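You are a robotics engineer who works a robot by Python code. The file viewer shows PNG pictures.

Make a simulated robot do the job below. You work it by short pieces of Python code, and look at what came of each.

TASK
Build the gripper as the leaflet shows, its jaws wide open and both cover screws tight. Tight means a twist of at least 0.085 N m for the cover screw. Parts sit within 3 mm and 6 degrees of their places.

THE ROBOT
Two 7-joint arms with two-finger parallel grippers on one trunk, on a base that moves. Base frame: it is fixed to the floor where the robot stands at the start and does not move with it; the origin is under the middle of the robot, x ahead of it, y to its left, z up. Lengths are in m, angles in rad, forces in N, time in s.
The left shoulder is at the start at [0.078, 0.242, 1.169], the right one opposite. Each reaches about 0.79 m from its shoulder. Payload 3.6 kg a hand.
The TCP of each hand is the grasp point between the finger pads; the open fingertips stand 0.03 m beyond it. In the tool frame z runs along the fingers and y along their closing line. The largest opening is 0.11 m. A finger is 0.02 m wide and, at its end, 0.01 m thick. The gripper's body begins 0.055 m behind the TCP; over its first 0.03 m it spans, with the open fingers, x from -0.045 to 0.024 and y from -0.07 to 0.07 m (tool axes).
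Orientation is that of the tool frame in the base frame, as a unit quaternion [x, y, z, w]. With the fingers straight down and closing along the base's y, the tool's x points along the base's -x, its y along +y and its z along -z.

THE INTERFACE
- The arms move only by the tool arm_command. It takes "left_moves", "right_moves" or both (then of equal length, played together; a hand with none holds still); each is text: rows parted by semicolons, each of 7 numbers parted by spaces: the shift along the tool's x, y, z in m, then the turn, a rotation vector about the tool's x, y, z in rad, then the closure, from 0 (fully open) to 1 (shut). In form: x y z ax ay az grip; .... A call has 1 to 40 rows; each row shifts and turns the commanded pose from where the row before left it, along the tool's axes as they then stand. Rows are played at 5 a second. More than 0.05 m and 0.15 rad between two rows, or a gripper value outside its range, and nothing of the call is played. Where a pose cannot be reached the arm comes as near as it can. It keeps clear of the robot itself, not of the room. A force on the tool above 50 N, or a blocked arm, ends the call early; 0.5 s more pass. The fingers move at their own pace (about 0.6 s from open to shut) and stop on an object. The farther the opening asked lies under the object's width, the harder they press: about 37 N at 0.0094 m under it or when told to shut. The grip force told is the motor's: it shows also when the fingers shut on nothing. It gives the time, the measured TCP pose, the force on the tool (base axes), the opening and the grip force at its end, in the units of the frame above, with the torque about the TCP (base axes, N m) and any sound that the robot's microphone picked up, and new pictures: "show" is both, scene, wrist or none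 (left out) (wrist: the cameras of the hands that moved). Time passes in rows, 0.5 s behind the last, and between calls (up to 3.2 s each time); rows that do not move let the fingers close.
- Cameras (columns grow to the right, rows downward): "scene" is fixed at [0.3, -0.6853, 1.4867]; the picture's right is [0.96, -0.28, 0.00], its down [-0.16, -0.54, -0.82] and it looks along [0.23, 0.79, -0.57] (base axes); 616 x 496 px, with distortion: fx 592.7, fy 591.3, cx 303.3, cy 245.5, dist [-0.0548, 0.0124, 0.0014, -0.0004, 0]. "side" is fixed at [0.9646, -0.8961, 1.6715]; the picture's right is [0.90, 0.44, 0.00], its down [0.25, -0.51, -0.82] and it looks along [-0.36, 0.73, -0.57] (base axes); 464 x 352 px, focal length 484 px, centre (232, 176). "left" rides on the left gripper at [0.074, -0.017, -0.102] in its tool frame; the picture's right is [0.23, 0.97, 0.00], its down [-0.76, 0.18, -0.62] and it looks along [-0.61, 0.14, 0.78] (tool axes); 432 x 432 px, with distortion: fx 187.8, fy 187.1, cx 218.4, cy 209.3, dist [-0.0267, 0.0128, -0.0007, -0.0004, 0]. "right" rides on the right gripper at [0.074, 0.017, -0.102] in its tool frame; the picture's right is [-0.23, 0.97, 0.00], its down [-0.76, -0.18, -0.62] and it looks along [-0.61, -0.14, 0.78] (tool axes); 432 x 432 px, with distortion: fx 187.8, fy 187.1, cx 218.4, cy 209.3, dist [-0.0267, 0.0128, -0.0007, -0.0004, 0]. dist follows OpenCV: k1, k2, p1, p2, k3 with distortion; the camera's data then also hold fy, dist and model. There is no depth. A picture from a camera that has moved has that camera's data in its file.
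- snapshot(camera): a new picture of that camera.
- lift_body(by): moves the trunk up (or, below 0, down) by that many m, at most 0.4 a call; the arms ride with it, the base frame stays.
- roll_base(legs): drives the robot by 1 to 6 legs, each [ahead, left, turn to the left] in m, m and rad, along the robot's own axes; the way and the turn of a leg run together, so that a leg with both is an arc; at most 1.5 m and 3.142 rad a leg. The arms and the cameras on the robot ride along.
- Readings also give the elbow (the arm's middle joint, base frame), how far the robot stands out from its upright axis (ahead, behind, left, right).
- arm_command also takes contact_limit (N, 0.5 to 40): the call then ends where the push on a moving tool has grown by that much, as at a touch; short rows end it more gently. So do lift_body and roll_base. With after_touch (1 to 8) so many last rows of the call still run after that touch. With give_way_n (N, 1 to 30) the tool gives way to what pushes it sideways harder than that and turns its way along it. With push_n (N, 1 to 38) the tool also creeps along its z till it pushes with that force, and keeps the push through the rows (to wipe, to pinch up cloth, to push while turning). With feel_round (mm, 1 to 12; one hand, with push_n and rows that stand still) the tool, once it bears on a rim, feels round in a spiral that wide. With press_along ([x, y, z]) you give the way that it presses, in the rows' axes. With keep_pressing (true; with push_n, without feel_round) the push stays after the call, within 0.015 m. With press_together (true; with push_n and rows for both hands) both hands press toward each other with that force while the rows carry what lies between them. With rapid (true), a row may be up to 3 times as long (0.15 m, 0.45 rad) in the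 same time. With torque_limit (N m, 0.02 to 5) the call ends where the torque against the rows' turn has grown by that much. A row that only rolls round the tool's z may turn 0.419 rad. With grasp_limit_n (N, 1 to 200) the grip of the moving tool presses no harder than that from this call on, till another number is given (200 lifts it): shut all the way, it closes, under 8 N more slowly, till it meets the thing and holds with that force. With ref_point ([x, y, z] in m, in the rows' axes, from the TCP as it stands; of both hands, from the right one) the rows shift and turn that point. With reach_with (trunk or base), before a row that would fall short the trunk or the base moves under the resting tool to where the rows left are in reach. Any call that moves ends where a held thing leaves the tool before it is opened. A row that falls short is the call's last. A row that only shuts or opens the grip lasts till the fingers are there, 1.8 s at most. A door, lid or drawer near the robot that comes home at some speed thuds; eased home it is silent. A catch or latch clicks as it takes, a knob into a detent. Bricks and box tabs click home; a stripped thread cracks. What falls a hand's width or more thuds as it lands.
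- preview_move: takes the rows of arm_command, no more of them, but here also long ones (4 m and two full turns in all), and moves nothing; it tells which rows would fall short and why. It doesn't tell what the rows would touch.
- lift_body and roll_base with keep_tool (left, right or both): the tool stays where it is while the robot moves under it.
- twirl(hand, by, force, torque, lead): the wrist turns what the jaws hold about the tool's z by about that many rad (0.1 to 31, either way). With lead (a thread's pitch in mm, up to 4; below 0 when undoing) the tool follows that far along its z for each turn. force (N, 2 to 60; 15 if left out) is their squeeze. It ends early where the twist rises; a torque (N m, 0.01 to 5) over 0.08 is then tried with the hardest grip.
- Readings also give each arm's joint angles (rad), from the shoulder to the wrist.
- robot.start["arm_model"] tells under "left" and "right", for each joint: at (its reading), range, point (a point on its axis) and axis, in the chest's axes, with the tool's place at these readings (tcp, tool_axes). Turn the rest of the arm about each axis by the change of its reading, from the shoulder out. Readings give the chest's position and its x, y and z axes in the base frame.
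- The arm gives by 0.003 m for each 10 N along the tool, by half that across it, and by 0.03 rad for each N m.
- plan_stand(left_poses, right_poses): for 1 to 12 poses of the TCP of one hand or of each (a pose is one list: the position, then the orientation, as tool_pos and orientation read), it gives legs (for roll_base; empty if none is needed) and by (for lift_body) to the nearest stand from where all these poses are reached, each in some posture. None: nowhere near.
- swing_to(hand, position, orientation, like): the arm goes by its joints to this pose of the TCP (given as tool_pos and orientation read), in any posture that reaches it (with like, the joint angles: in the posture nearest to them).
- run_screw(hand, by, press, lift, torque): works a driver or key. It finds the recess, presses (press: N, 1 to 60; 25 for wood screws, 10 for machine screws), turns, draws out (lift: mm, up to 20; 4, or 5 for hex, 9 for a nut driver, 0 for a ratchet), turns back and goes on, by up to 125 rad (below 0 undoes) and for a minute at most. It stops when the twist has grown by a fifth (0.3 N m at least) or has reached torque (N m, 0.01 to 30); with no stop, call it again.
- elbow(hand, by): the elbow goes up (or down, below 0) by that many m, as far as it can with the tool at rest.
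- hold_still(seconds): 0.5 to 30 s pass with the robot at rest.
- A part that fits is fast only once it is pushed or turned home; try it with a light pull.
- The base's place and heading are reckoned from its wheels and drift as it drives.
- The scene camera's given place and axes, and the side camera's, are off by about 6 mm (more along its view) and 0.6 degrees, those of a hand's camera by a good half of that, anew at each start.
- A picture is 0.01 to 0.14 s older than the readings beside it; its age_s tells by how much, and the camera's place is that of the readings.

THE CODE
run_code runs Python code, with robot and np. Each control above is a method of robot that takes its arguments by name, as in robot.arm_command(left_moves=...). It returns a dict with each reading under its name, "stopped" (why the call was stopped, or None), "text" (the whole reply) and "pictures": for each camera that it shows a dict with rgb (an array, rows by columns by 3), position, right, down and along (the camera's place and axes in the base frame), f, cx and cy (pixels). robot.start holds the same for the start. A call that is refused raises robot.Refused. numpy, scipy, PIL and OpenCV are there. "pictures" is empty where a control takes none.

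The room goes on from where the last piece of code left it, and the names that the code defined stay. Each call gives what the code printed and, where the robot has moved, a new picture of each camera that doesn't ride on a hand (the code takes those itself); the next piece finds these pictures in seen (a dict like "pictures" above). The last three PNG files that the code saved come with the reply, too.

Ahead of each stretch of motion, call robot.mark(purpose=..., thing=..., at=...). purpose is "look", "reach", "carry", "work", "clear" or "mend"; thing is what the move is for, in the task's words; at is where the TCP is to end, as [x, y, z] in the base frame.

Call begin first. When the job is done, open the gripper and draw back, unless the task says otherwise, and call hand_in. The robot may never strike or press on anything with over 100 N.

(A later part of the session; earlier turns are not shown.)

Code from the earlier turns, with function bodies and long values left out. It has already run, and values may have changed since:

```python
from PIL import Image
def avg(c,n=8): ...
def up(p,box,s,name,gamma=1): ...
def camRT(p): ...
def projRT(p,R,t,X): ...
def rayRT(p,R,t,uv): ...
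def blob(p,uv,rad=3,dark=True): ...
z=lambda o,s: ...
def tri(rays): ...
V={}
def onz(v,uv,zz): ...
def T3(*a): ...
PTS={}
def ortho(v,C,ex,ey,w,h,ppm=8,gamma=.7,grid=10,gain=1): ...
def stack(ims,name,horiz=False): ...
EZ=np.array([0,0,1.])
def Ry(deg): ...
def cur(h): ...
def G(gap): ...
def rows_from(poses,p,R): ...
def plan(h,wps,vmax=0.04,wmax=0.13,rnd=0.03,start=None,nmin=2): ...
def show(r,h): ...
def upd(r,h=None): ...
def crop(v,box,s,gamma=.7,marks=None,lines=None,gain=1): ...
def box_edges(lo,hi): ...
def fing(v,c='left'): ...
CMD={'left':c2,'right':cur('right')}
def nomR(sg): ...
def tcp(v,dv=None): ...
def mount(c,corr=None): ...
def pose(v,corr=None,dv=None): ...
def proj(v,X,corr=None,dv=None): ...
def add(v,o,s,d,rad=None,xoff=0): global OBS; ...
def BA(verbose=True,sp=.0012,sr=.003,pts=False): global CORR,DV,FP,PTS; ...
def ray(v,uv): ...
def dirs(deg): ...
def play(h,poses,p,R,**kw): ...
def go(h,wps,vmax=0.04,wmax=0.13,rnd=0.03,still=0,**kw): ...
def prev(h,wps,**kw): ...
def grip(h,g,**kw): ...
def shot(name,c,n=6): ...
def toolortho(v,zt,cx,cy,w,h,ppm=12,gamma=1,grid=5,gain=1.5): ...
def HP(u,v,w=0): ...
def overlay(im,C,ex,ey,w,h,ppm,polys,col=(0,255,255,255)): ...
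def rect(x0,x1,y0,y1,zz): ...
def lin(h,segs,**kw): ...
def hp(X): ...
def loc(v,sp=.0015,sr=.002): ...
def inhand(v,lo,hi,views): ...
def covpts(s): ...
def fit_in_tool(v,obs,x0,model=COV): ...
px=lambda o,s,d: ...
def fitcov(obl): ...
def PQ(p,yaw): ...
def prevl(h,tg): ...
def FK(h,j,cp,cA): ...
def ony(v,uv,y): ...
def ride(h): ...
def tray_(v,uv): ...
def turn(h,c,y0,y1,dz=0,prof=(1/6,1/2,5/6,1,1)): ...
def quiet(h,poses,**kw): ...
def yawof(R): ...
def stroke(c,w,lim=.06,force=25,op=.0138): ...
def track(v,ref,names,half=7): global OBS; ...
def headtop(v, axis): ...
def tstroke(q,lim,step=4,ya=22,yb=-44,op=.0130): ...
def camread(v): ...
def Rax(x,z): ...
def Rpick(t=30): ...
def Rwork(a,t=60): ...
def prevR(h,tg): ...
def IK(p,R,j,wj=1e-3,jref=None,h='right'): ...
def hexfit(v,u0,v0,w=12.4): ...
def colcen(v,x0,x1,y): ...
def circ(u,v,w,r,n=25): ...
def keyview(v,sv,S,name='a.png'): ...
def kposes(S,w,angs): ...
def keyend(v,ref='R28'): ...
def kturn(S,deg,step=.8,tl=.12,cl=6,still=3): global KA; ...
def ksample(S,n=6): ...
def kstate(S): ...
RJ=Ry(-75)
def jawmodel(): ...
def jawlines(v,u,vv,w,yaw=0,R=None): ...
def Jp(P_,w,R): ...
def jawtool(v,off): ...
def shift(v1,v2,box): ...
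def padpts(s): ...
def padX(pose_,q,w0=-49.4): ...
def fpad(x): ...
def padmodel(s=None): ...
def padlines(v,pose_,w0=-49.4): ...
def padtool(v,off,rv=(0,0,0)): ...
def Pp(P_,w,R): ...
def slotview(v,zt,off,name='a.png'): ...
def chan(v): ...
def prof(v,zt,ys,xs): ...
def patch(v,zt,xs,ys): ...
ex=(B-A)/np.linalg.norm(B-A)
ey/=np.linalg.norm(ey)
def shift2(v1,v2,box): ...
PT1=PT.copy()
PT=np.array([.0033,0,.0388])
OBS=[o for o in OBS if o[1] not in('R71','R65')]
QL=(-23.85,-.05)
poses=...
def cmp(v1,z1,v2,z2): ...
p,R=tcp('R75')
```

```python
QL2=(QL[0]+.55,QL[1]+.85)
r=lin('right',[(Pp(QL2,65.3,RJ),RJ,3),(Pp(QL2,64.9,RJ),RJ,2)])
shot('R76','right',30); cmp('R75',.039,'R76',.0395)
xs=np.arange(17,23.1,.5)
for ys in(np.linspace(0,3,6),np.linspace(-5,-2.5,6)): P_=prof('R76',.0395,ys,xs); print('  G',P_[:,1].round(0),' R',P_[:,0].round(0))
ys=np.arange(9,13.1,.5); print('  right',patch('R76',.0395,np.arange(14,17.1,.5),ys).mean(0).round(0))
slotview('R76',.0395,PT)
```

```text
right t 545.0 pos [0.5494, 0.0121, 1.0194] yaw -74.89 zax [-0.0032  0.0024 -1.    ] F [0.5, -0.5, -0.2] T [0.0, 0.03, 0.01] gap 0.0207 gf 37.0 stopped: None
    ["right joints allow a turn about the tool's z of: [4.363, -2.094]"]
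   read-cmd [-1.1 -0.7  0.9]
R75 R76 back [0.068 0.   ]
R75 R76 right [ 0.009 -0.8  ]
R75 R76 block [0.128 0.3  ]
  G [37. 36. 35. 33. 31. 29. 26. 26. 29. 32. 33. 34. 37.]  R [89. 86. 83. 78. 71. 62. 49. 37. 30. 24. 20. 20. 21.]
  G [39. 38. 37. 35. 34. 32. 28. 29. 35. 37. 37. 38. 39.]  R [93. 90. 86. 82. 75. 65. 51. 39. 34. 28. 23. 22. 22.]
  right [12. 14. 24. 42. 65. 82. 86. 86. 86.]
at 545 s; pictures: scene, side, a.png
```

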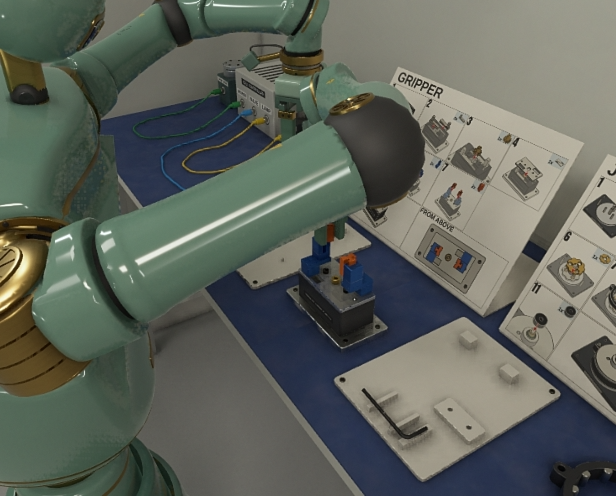

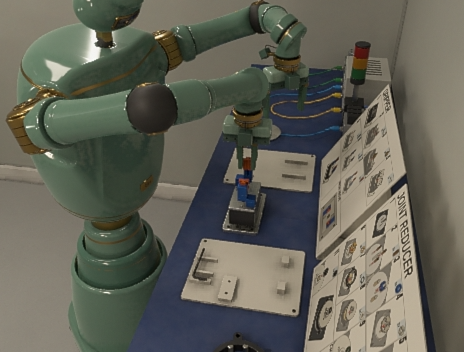

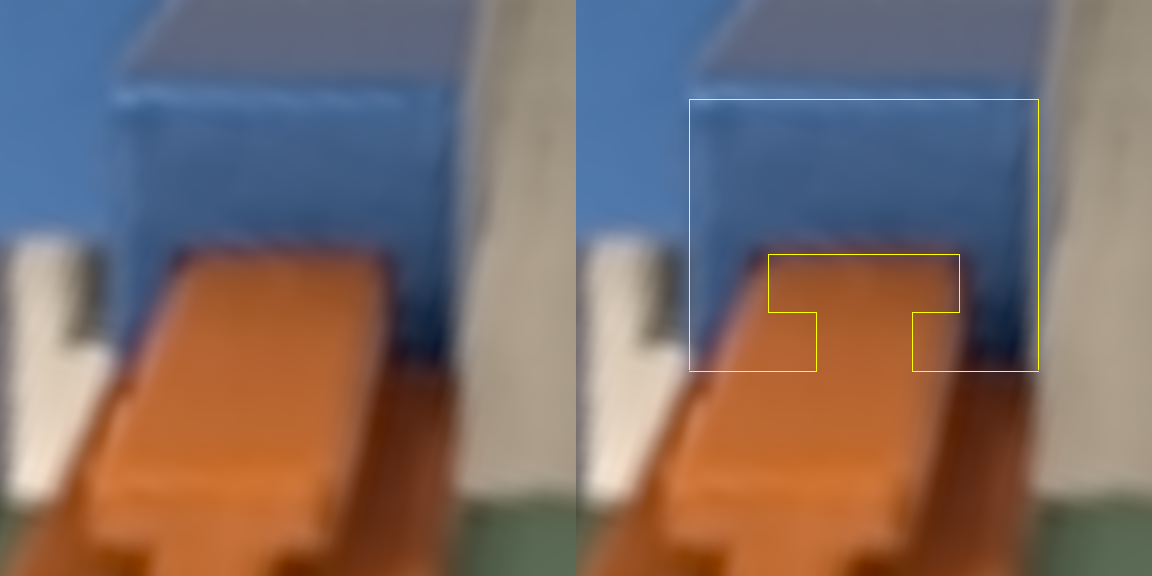

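```python
QL3=(QL2[0]+.1,QL2[1]); CMD['right']=(Pp(QL2,64.3,RJ),RJ)
r=lin('right',[(Pp(QL3,61,RJ),RJ,5),(Pp(QL3,45,RJ),RJ,6),(Pp(QL3,39.5,RJ),RJ,6)],contact_limit=7)
print(hp(cur('right')[0]+cur('right')[1].apply(PT)))
shot('R77','right',20)
stack([crop('R67',(170,130,250,210),7,gamma=.7,gain=1.25,lines=padtool('R67',PT1)),crop('R77',(170,130,250,210),7,gamma=.7,gain=1.25,lines=padtool('R77',PT))],'a.png',True)
```

```text
right t 546.8 pos [0.55, 0.0135, 1.0181] yaw -74.89 zax [ 0.  0. -1.] F [-0.4, -0.6, 0.0] T [0.0, -0.01, 0.01] gap 0.0207 gf 36.9 stopped: stopped in row 6 (right hand): the force on the tool changed by as much as was asked; the commanded pose now lies on the row's line, as far along as the tool got
    ["right joints allow a turn about the tool's z of: [4.363, -2.094]", "stopped in row 6 (right hand): the force on the tool changed by as much as was asked; the commanded pose now lies on the row's line, as far along as the tool got"]
   read-cmd [-0.5  0.8 25. ]
[-24.0611   0.5133  64.517 ]
at 547 s; pictures: scene, side, a.png
```

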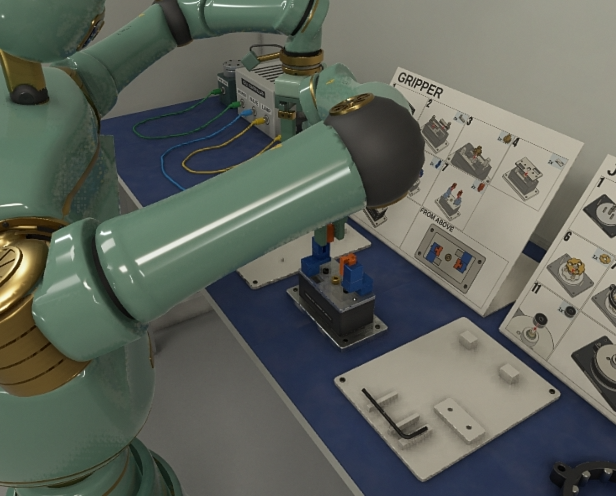

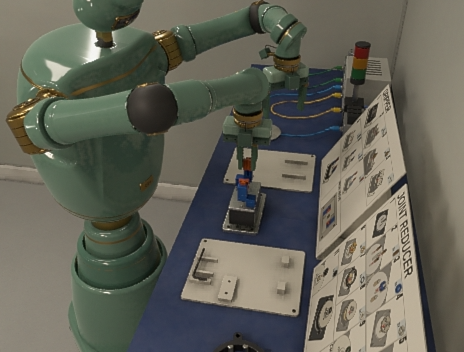

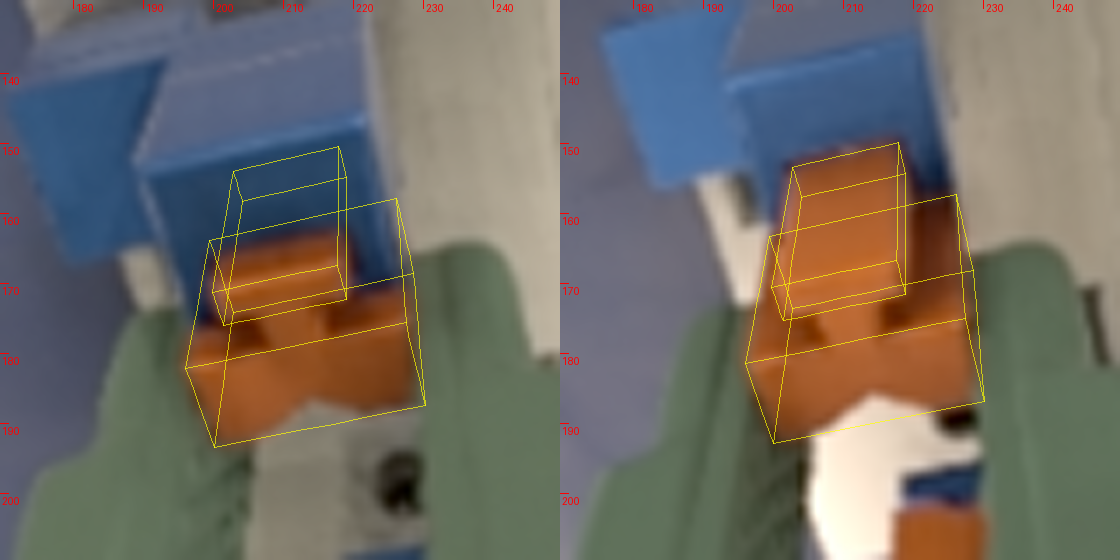

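```python
shot('R77','right',40); V['R77']['cmd']=(Pp(QL3,64.3,RJ),RJ)
cmp('R76',.039,'R77',.039)
xs=np.arange(17,23.1,.5); print(xs)
for v in('R76','R77'):
    for ys in(np.linspace(0,3,6),np.linspace(-5,-2.5,6)): P_=prof(v,.039,ys,xs); print(v,'  G',P_[:,1].round(0),' R',P_[:,0].round(0))
    P_=prof(v,.039,np.linspace(7.5,9.5,5),np.arange(9.5,15.6,.5)); print('  face G',P_[:,1].round(0),' R',P_[:,0].round(0),'B',P_[:,2].round(0))
    ys=np.arange(9,13.1,.5); print('  right',patch(v,.039,np.arange(14,17.1,.5),ys).mean(0).round(0))
print(shift2('R73','R77',(195,180,232,198)))
for v in('R74','R75','R76','R77'):
    track(v,'R73',['T1a','Bnl','Bfl','D1']); V[v]['cmd']=(Pp(QL3,64.3,RJ),RJ); loc(v,.002,.001)
    p,R=tcp(v); print(hp(p+R.apply(PT)).round(2))
stack([ortho(v,tcp(v)[0]+tcp(v)[1].apply([.018,0,z]),tcp(v)[1].as_matrix()[:,1],tcp(v)[1].as_matrix()[:,0],30,30,20,gamma=.7,grid=0,gain=1.4) for v,z in(('R76',.039),('R77',.039))],'a.png',True)
```

```text
R76 R77 back [0.143 0.1  ]
R76 R77 right [0.019 0.2  ]
R76 R77 block [0.009 0.   ]
[17.  17.5 18.  18.5 19.  19.5 20.  20.5 21.  21.5 22.  22.5 23. ]
R76   G [38. 36. 35. 34. 32. 30. 27. 25. 28. 31. 32. 34. 36.]  R [90. 87. 84. 81. 75. 66. 54. 41. 32. 26. 21. 20. 20.]
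R76   G [40. 38. 37. 36. 35. 33. 30. 28. 33. 37. 37. 38. 38.]  R [94. 91. 88. 84. 78. 70. 56. 43. 35. 30. 25. 22. 22.]
  face G [14. 13. 12. 11. 10. 10. 11. 10.  8.  7.  7.  9. 12.]  R [42. 40. 37. 35. 32. 29. 27. 21. 14.  9.  5.  6.  7.] B [ 5.  5.  5.  4.  4.  6.  9. 11. 12. 13. 16. 20. 23.]
  right [12. 13. 22. 41. 64. 81. 86. 86. 86.]
R77   G [37. 35. 33. 32. 30. 30. 32. 34. 32. 33. 33. 35. 37.]  R [88. 84. 81. 77. 71. 65. 59. 49. 37. 28. 22. 20. 21.]
R77   G [38. 36. 35. 33. 31. 29. 26. 26. 32. 38. 39. 40. 40.]  R [91. 87. 83. 79. 73. 64. 52. 40. 35. 31. 26. 23. 23.]
  face G [12. 10.  9.  8.  7.  7. 10. 10.  9.  7.  8.  9. 11.]  R [38. 35. 32. 29. 27. 25. 25. 22. 16. 10.  7.  6.  6.] B [ 4.  4.  3.  3.  2.  4.  8. 11. 12. 14. 17. 20. 24.]
  right [13. 12. 16. 29. 50. 72. 86. 90. 89.]
[0.1967 0.4966]
R74 dv [-1.71  1.73  2.    0.12  0.38  0.5 ] res [[-0.3, 0.1], [0.1, -0.0], [-0.3, -0.2], [0.7, 0.0]] tcp(h) [-22.02  -0.4  105.1 ]
[-25.32  -0.42  66.3 ]
R75 dv [-1.4   1.46  2.    0.14  0.36  0.52] res [[-0.2, 0.2], [0.1, -0.0], [-0.4, -0.3], [0.7, 0.1]] tcp(h) [-21.68  -0.18 105.1 ]
[-24.99  -0.19  66.3 ]
R76 dv [-0.74  1.39  1.89  0.14  0.34  0.5 ] res [[-0.2, 0.2], [0.1, -0.0], [-0.3, -0.3], [0.7, 0.1]] tcp(h) [-21.43   0.45 104.99]
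[-24.74   0.44  66.19]
R77 dv [-0.9   1.31  1.2   0.11  0.34  0.55] res [[-0.2, 0.2], [0.1, -0.0], [-0.3, -0.3], [0.8, 0.0]] tcp(h) [-21.39   0.27 104.3 ]
[-24.7    0.26  65.5 ]
at 547 s; pictures: a.png
```

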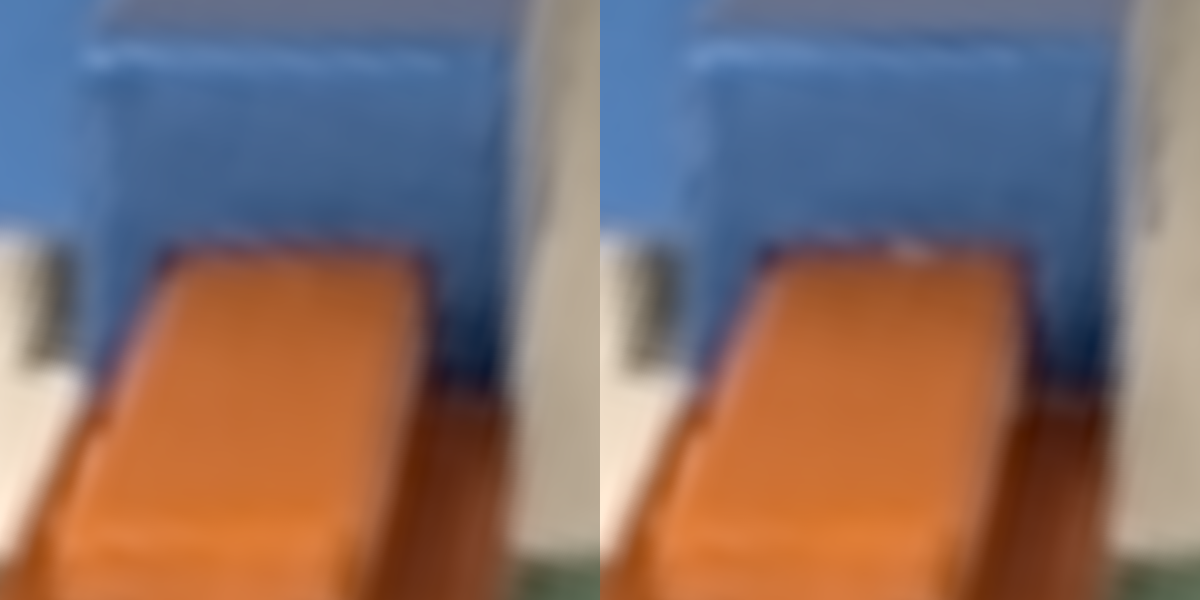

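```python
OBS=[o for o in OBS if o[1] not in('R74','R75','R76','R77')]
CMD['right']=(Pp(QL3,64.3,RJ),RJ); c0=np.array(QL3)+[-.1,.15]
pts=[c0+.3*np.array([-.5,.87])]+[c0+rr*np.array([np.cos(t),np.sin(t)]) for rr,t in zip(np.linspace(.45,.65,9),np.radians(120+np.arange(1,10)*42))]+[c0]
poses=[(Pp(q,64.3,RJ),RJ,1.) for q in pts]
r=play('right',poses,*CMD['right'],push_n=2.5)
print(hp(cur('right')[0]+cur('right')[1].apply(PT)))
shot('R78','right',20)
stack([crop(v,(170,130,250,210),7,gamma=.7,gain=1.25,lines=padtool(v,PT)) for v in('R77','R78')],'a.png',True)
```

```text
right t 549.4 pos [0.5497, 0.0121, 1.0104] yaw -74.89 zax [-0.0004  0.0028 -1.    ] F [0.2, -1.0, 0.4] T [-0.04, -0.03, -0.01] gap 0.0207 gf 37.2 stopped: None
    ["right joints allow a turn about the tool's z of: [4.363, -2.094]"]
   read-cmd [-0.9 -0.8 -7.5]
[-22.8953  -0.1246  56.8264]
at 549 s; pictures: scene, side, a.png
```

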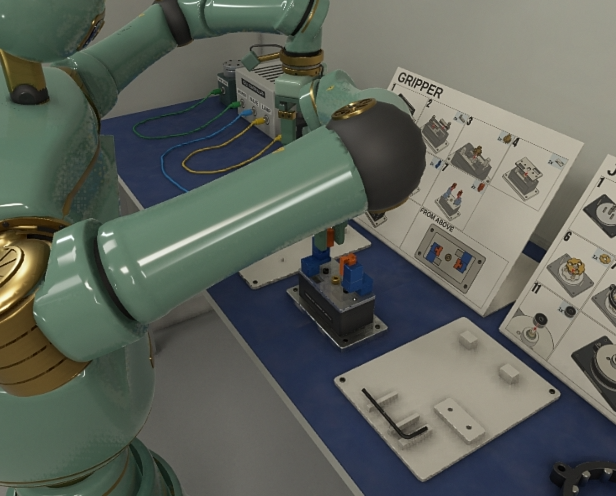

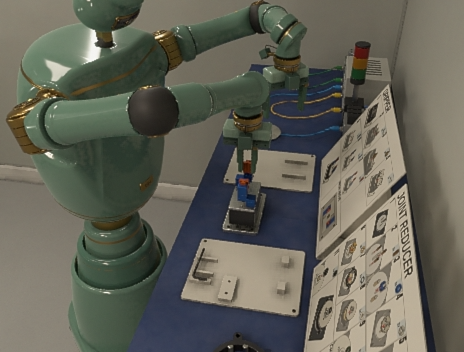

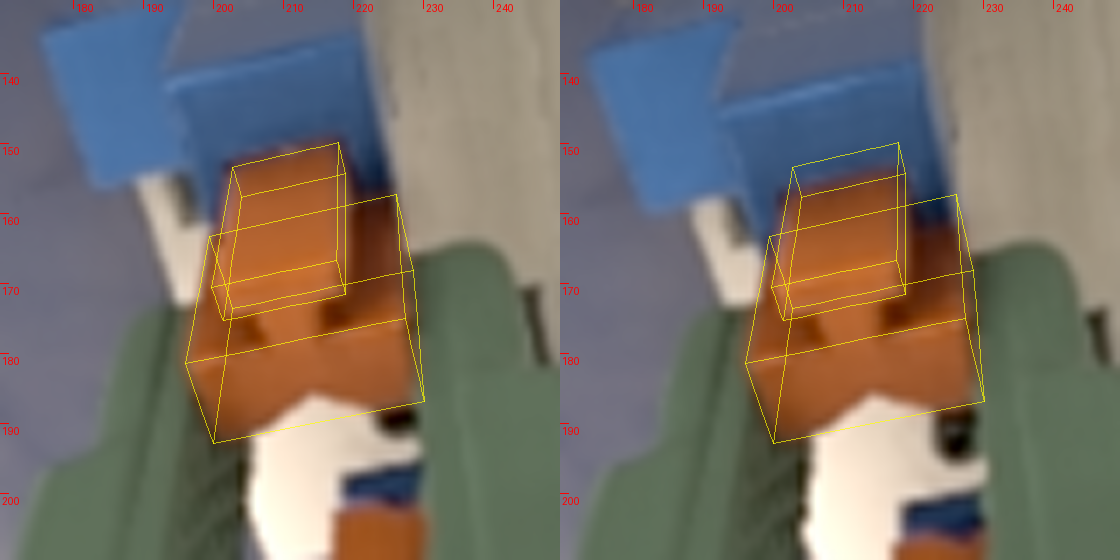

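```python
robot.mark(purpose='work',thing='pad',at=Pp(c0,42,RJ).tolist())
CMD['right']=(Pp(c0,56.4,RJ),RJ)
r=lin('right',[(Pp(c0,44.5,RJ),RJ,4),(Pp(c0,36,RJ),RJ,9)],contact_limit=12)
print(hp(cur('right')[0]+cur('right')[1].apply(PT)))
shot('R79','right',20); shot('sc56','scene',10); shot('sd56','side',10)
stack([crop('R69',(170,130,250,210),7,gamma=.7,gain=1.25,lines=padtool('R69',PT1)),crop('R79',(170,130,250,210),7,gamma=.7,gain=1.25,lines=padtool('R79',PT))],'a.png',True)
V['R79']['cmd']=(Pp(c0,42,RJ),RJ)
crop('R79',(60,0,360,250),3.8,gamma=.8,gain=1.1,marks=[proj('R79',PTS[n])[0] for n in('Bnl','Bfl','Bfr','Bnr','D1','D5','Hub','T1a','T2a')]).save('b.png')
```

```text
right t 552.3 pos [0.5494, 0.0128, 0.9965] yaw -74.89 zax [ 0.  0. -1.] F [2.0, -2.0, 2.5] T [-0.04, -0.04, 0.01] gap 0.0207 gf 36.9 stopped: stopped in row 12 (right hand): the force on the tool changed by as much as was asked; the commanded pose now lies on the row's line, as far along as the tool got
    ["right joints allow a turn about the tool's z of: [4.363, -2.094]", "stopped in row 12 (right hand): the force on the tool changed by as much as was asked; the commanded pose now lies on the row's line, as far along as the tool got"]
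   read-cmd [-1.2 -0.1  6.9]
[-23.5403  -0.2474  42.917 ]
at 552 s; pictures: scene, side, a.png, b.png
```

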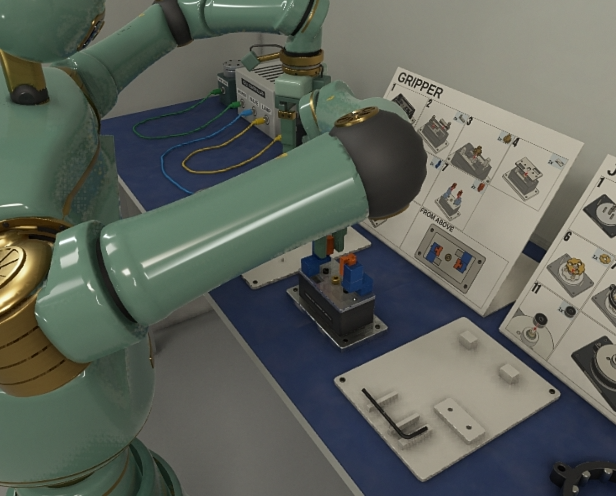

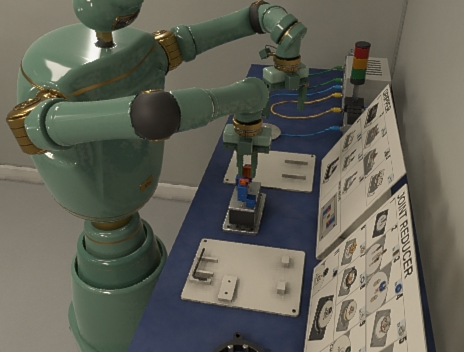

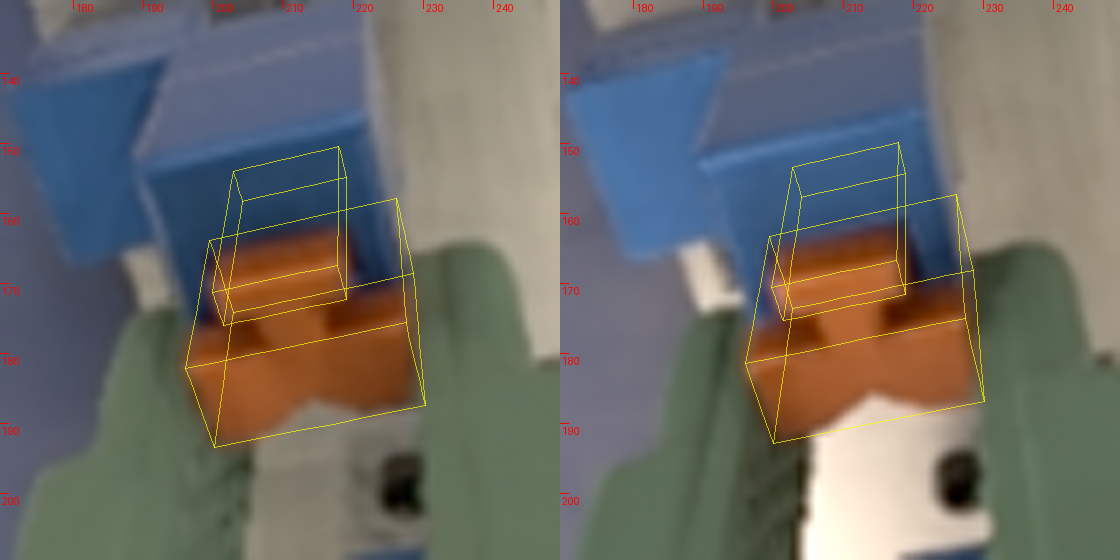

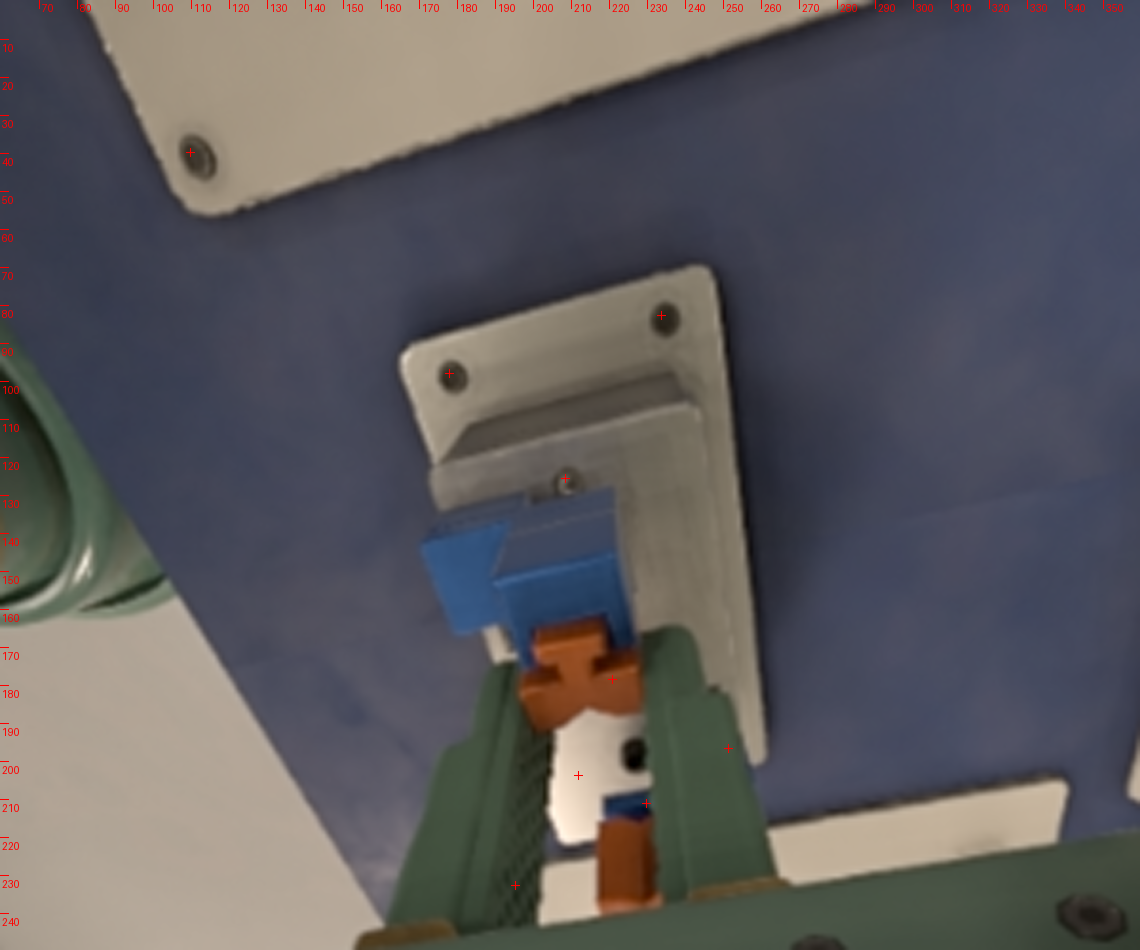

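```python
add('R79',(60,0),3.8,{'T1a':(198,157)},rad=7); add('R79',(60,0),3.8,{'Bnl':(453,376),'Bfl':(665,319)},rad=5); add('R79',(60,0),3.8,{'D1':(568,481)})
loc('R79',.0015,.002); p,R=tcp('R79'); print('pad',hp(p+R.apply(PT)).round(2))
def asm(v,uL,uR,vL=-20.2,vR=20.7):
    return jawlines(v,uL,vL,7.3)+jawlines(v,uR,vR,7.3,180)+padlines(v,(uL+15.9,vL+20.5,180),42.3)+padlines(v,(uR-15.9,vR-20.5,0),42.3)
stack([crop('R79',(165,120,245,200),7,gamma=.7,gain=1.2,lines=jawlines('R79',-40.2,-20.2,7.3)),crop('sc56',(295,220,380,300),7,gamma=.75,gain=1.2,lines=asm('sc56',-40.2,40.2))],'a.png',True)
# the leaflet's view from above, and the cover's slots
best=[]
for v in ['R25','R59','R64','R61','sc31']:
    ims=ortho(v,A_:=HP(-286,186,-53)+ex*.31+ey*.043,ex,ey,150,80,4,gamma=.8,grid=0,gain=1.2); best.append(ims)
o=Image.new('RGB',(1200,960)); [o.paste(im,(600*(i%2),320*(i//2))) for i,im in enumerate(best)]; o.save('b.png')
```

```text
R79 dv [-0.62  0.93  0.98  0.93  1.45  2.03] res [[-0.1, 0.1], [0.1, -0.1], [-0.3, -0.2], [0.3, 0.2]] tcp(h) [-21.06   0.59  81.78]
pad [-24.4    0.54  42.99]
at 552 s; pictures: a.png, b.png
```

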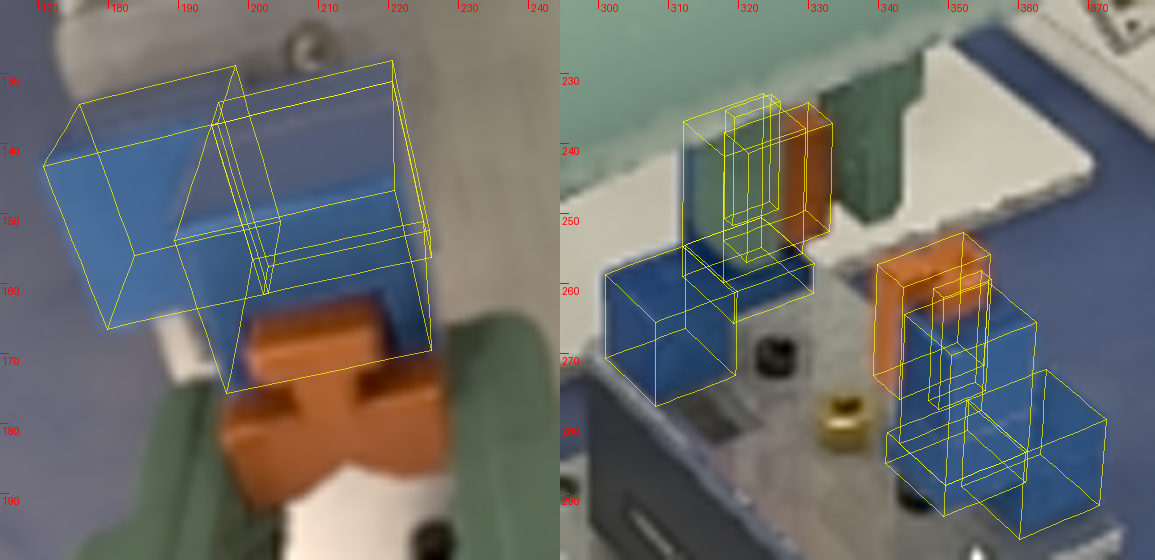

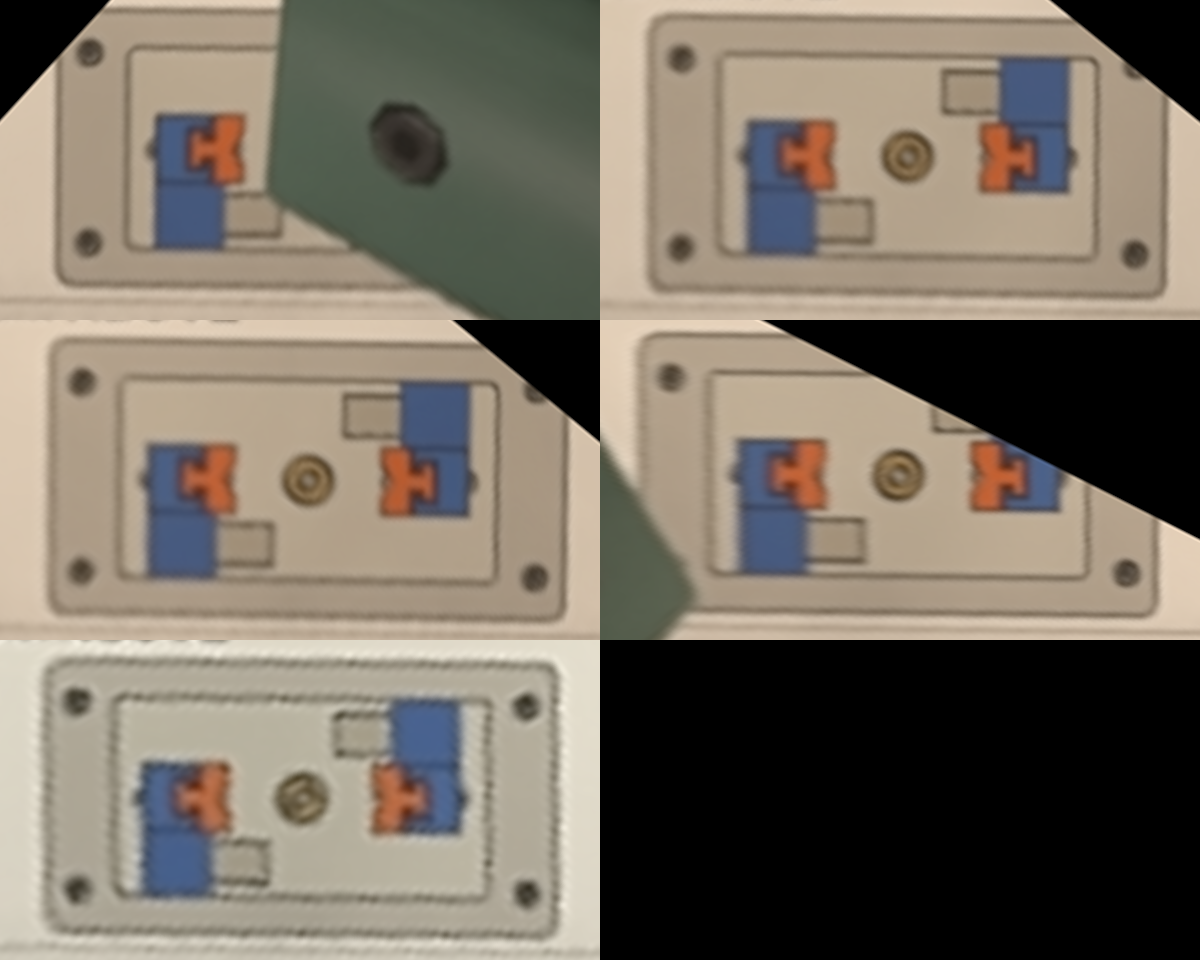

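```python
CMD['right']=tcp('R79'); p,R=CMD['right']
END=HP(150,-50,190)
robot.mark(purpose='clear',thing='pad',at=END.tolist())
r=grip('right',G(.036))
wps=[(p+EZ*.06,RJ,G(.04)),(HP(60,-20,175),Ry(-65),G(.08)),(END,Ry(-55),G(.095))]
prev('right',wps,vmax=.03,wmax=.12,rnd=.025)
r=go('right',wps,vmax=.03,wmax=.12,rnd=.025)
shot('R80','right',16); shot('sc57','scene',16); shot('sd57','side',16); shot('L24','left',8)
stack([crop('sc57',(280,215,400,355),5,gamma=.75,gain=1.2),crop('sd57',(210,155,285,245),7,gamma=.75,gain=1.2)],'a.png',True)
crop('R80',(0,0,432,270),2.8,gamma=.8,gain=1.1).save('b.png'); crop('L24',(0,0,432,300),2.4,gamma=.8,gain=1.1).save('c.png')
```

```text
right t 553.0 pos [0.5486, 0.0145, 0.9957] yaw -74.89 zax [ 0.  0. -1.] F [-0.1, -0.5, 0.0] T [0.02, 0.0, -0.01] gap 0.0358 gf 0.1 stopped: None
    ["right joints allow a turn about the tool's z of: [4.363, -2.094]"]
   read-cmd [-1.4  0.7 -0.9]
11 every row is in reach
right t 555.9 pos [0.5436, -0.1648, 1.1056] yaw -55.28 zax [ 0.0036  0.0026 -1.    ] F [0.6, 0.5, -0.5] T [-0.01, 0.01, 0.0] gap 0.0977 gf 0.1 stopped: None
    ["right joints allow a turn about the tool's z of: [4.538, -1.396]"]
   read-cmd [-1.8 -0.3  0.8]
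at 556 s; pictures: scene, side, a.png, b.png, c.png
```

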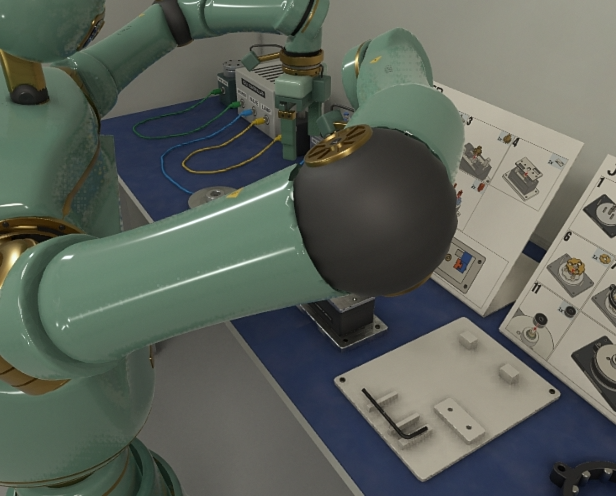

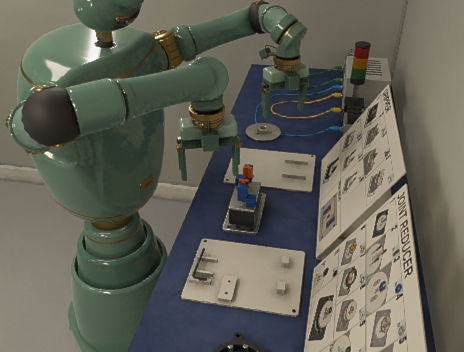

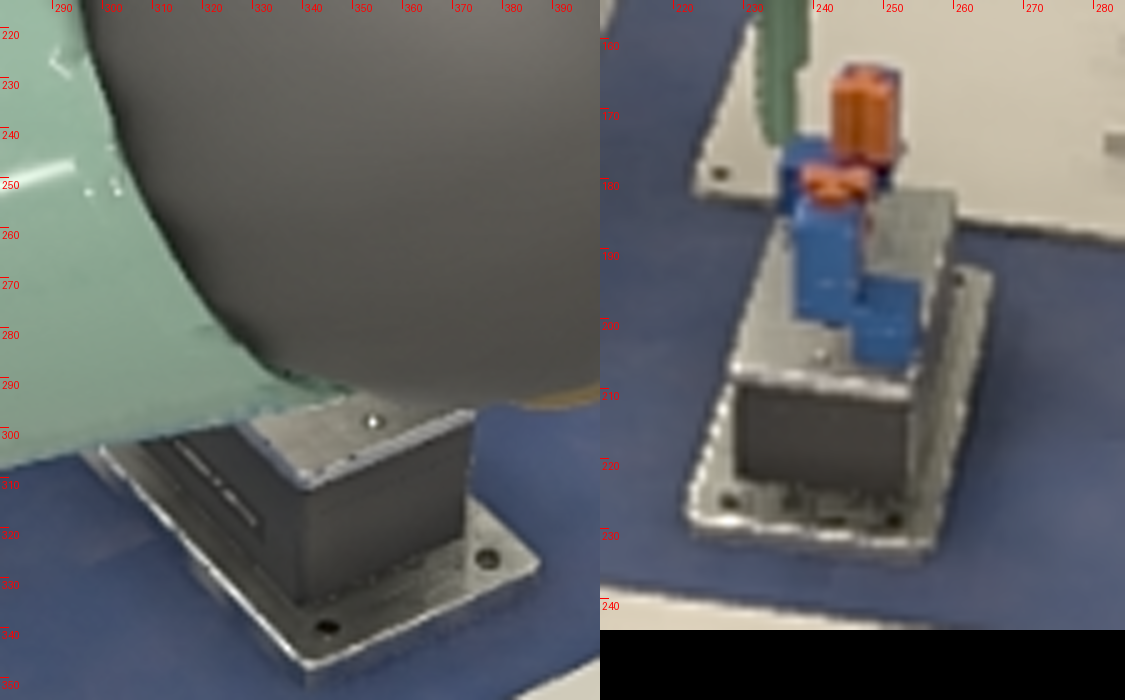

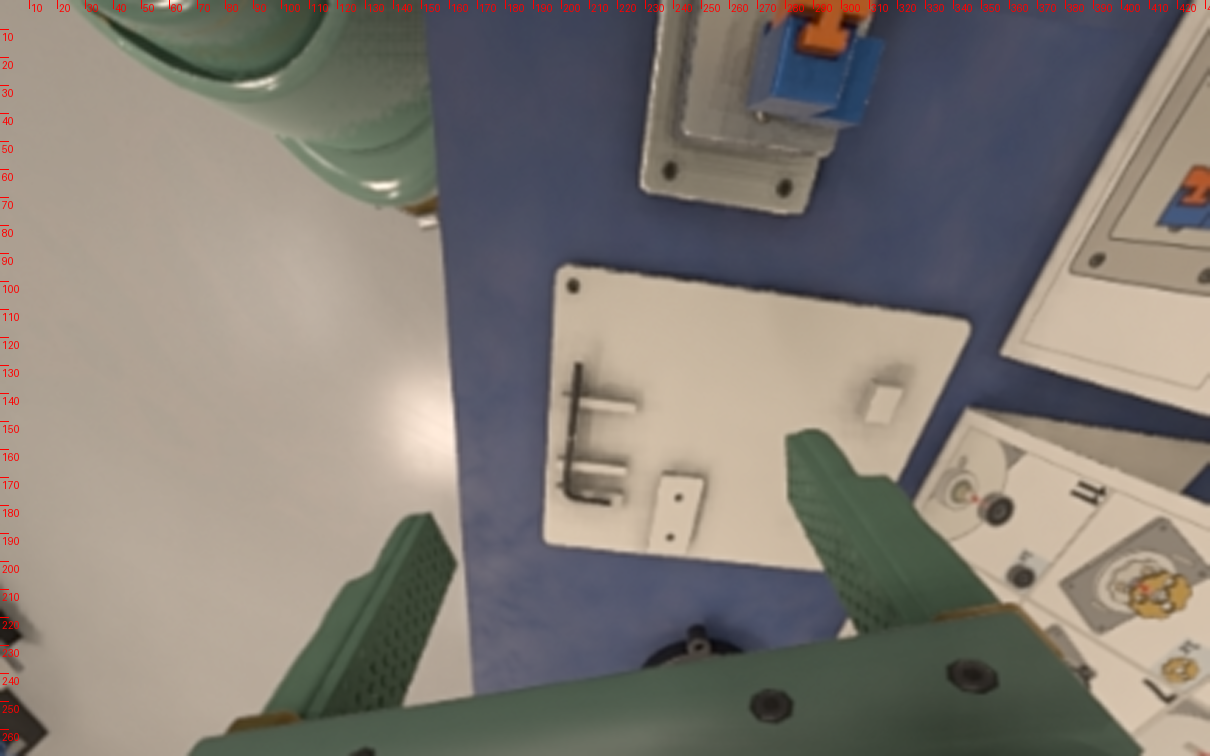

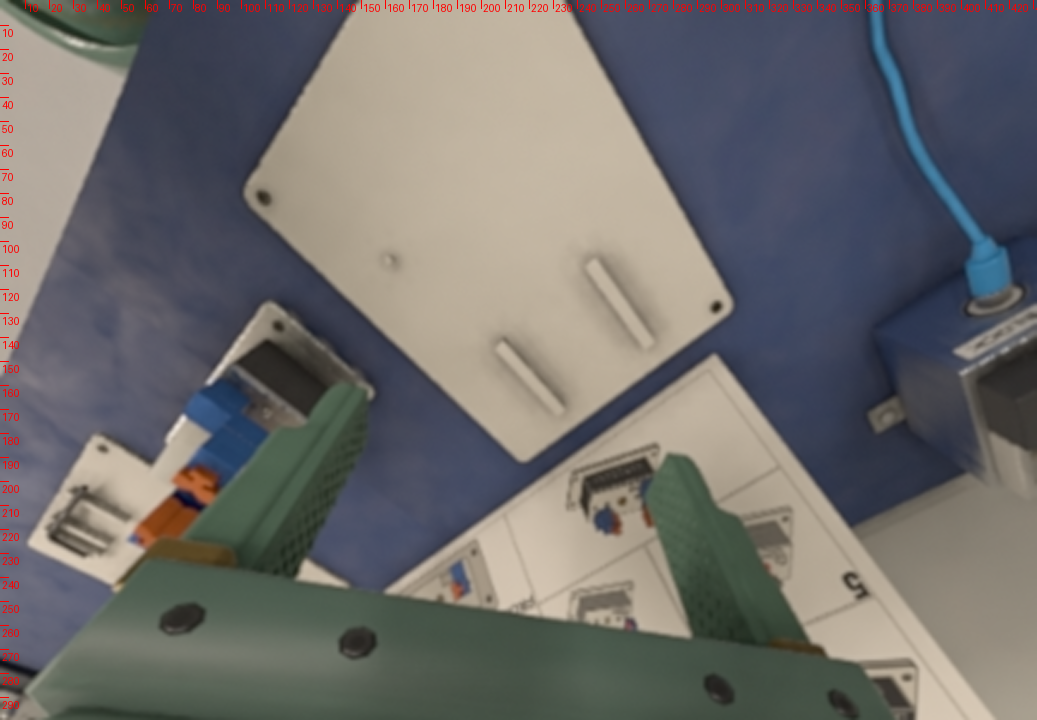

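```python
A0=HP(-286,186,-53); X=A0+ex*.108+ey*.055
cand=[]
for v in V:
    if v[0] in'RL' and 'cmd' in V[v] or v in('left0','right0'):
        try: R_,t=pose(v)
        except Exception: continue
        d=X-t; uv=proj(v,X)[0]; n=np.cross(ex,ey); c=abs(d@n)/np.linalg.norm(d)
        if 25<uv[0]<410 and 20<uv[1]<225 and d@R_[:,2]>0: cand.append((round(np.linalg.norm(d)/c**.5,3),v))
print(sorted(cand)[:12])
vs=[v for _,v in sorted(cand)[:5]]+['sc31']
o=Image.new('RGB',(1260,840))
for i,v in enumerate(vs): o.paste(ortho(v,X,ex,ey,105,105,4,gamma=.8,grid=0,gain=1.2),(420*(i%3),420*(i//3)))
o.save('a.png')
stack([crop('sd57',(220,158,272,215),10,gamma=.75,gain=1.2,lines=asm('sd57',-40.3,40.3)),crop('L24',(45,140,125,235),6,gamma=.75,gain=1.2,lines=asm('L24',-40.3,40.3))],'b.png',True)
```

```text
[(np.float64(0.365), 'L24'), (np.float64(0.501), 'R44'), (np.float64(0.503), 'R45'), (np.float64(0.509), 'left0'), (np.float64(0.59), 'R35'), (np.float64(0.593), 'R36'), (np.float64(0.594), 'R37'), (np.float64(0.594), 'R39'), (np.float64(0.595), 'R38'), (np.float64(0.682), 'right0')]
at 556 s; pictures: a.png, b.png
```

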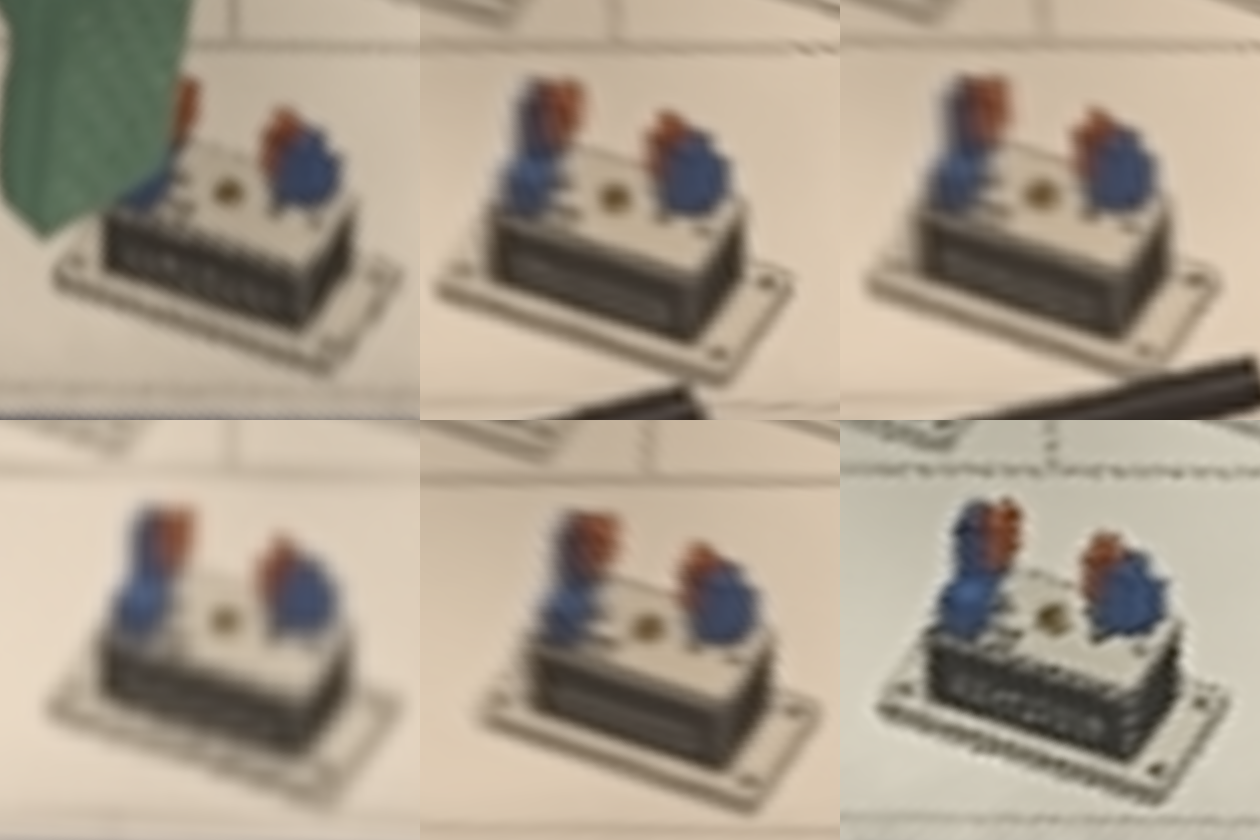

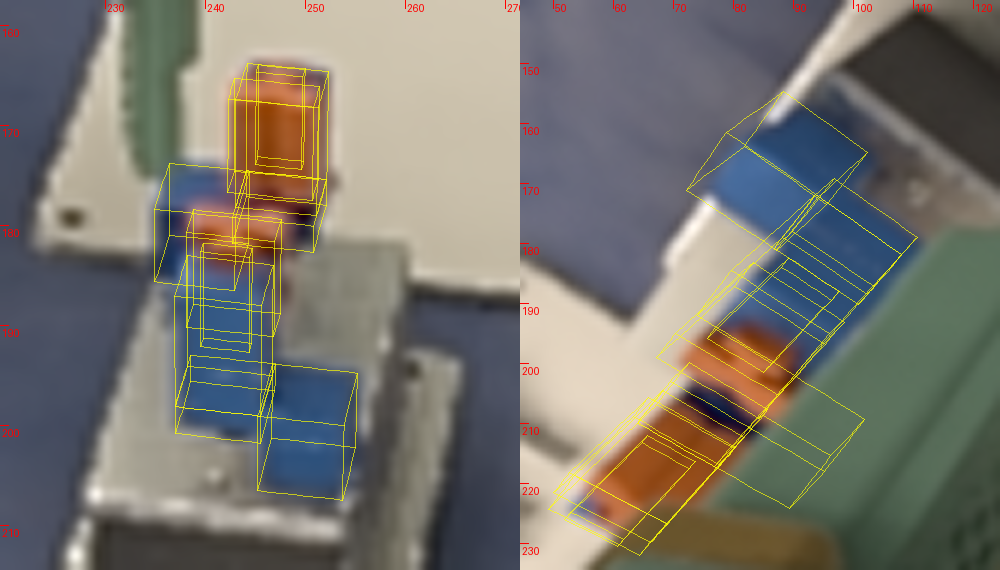

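Request:
hand_in()

```text
Handed in.
```

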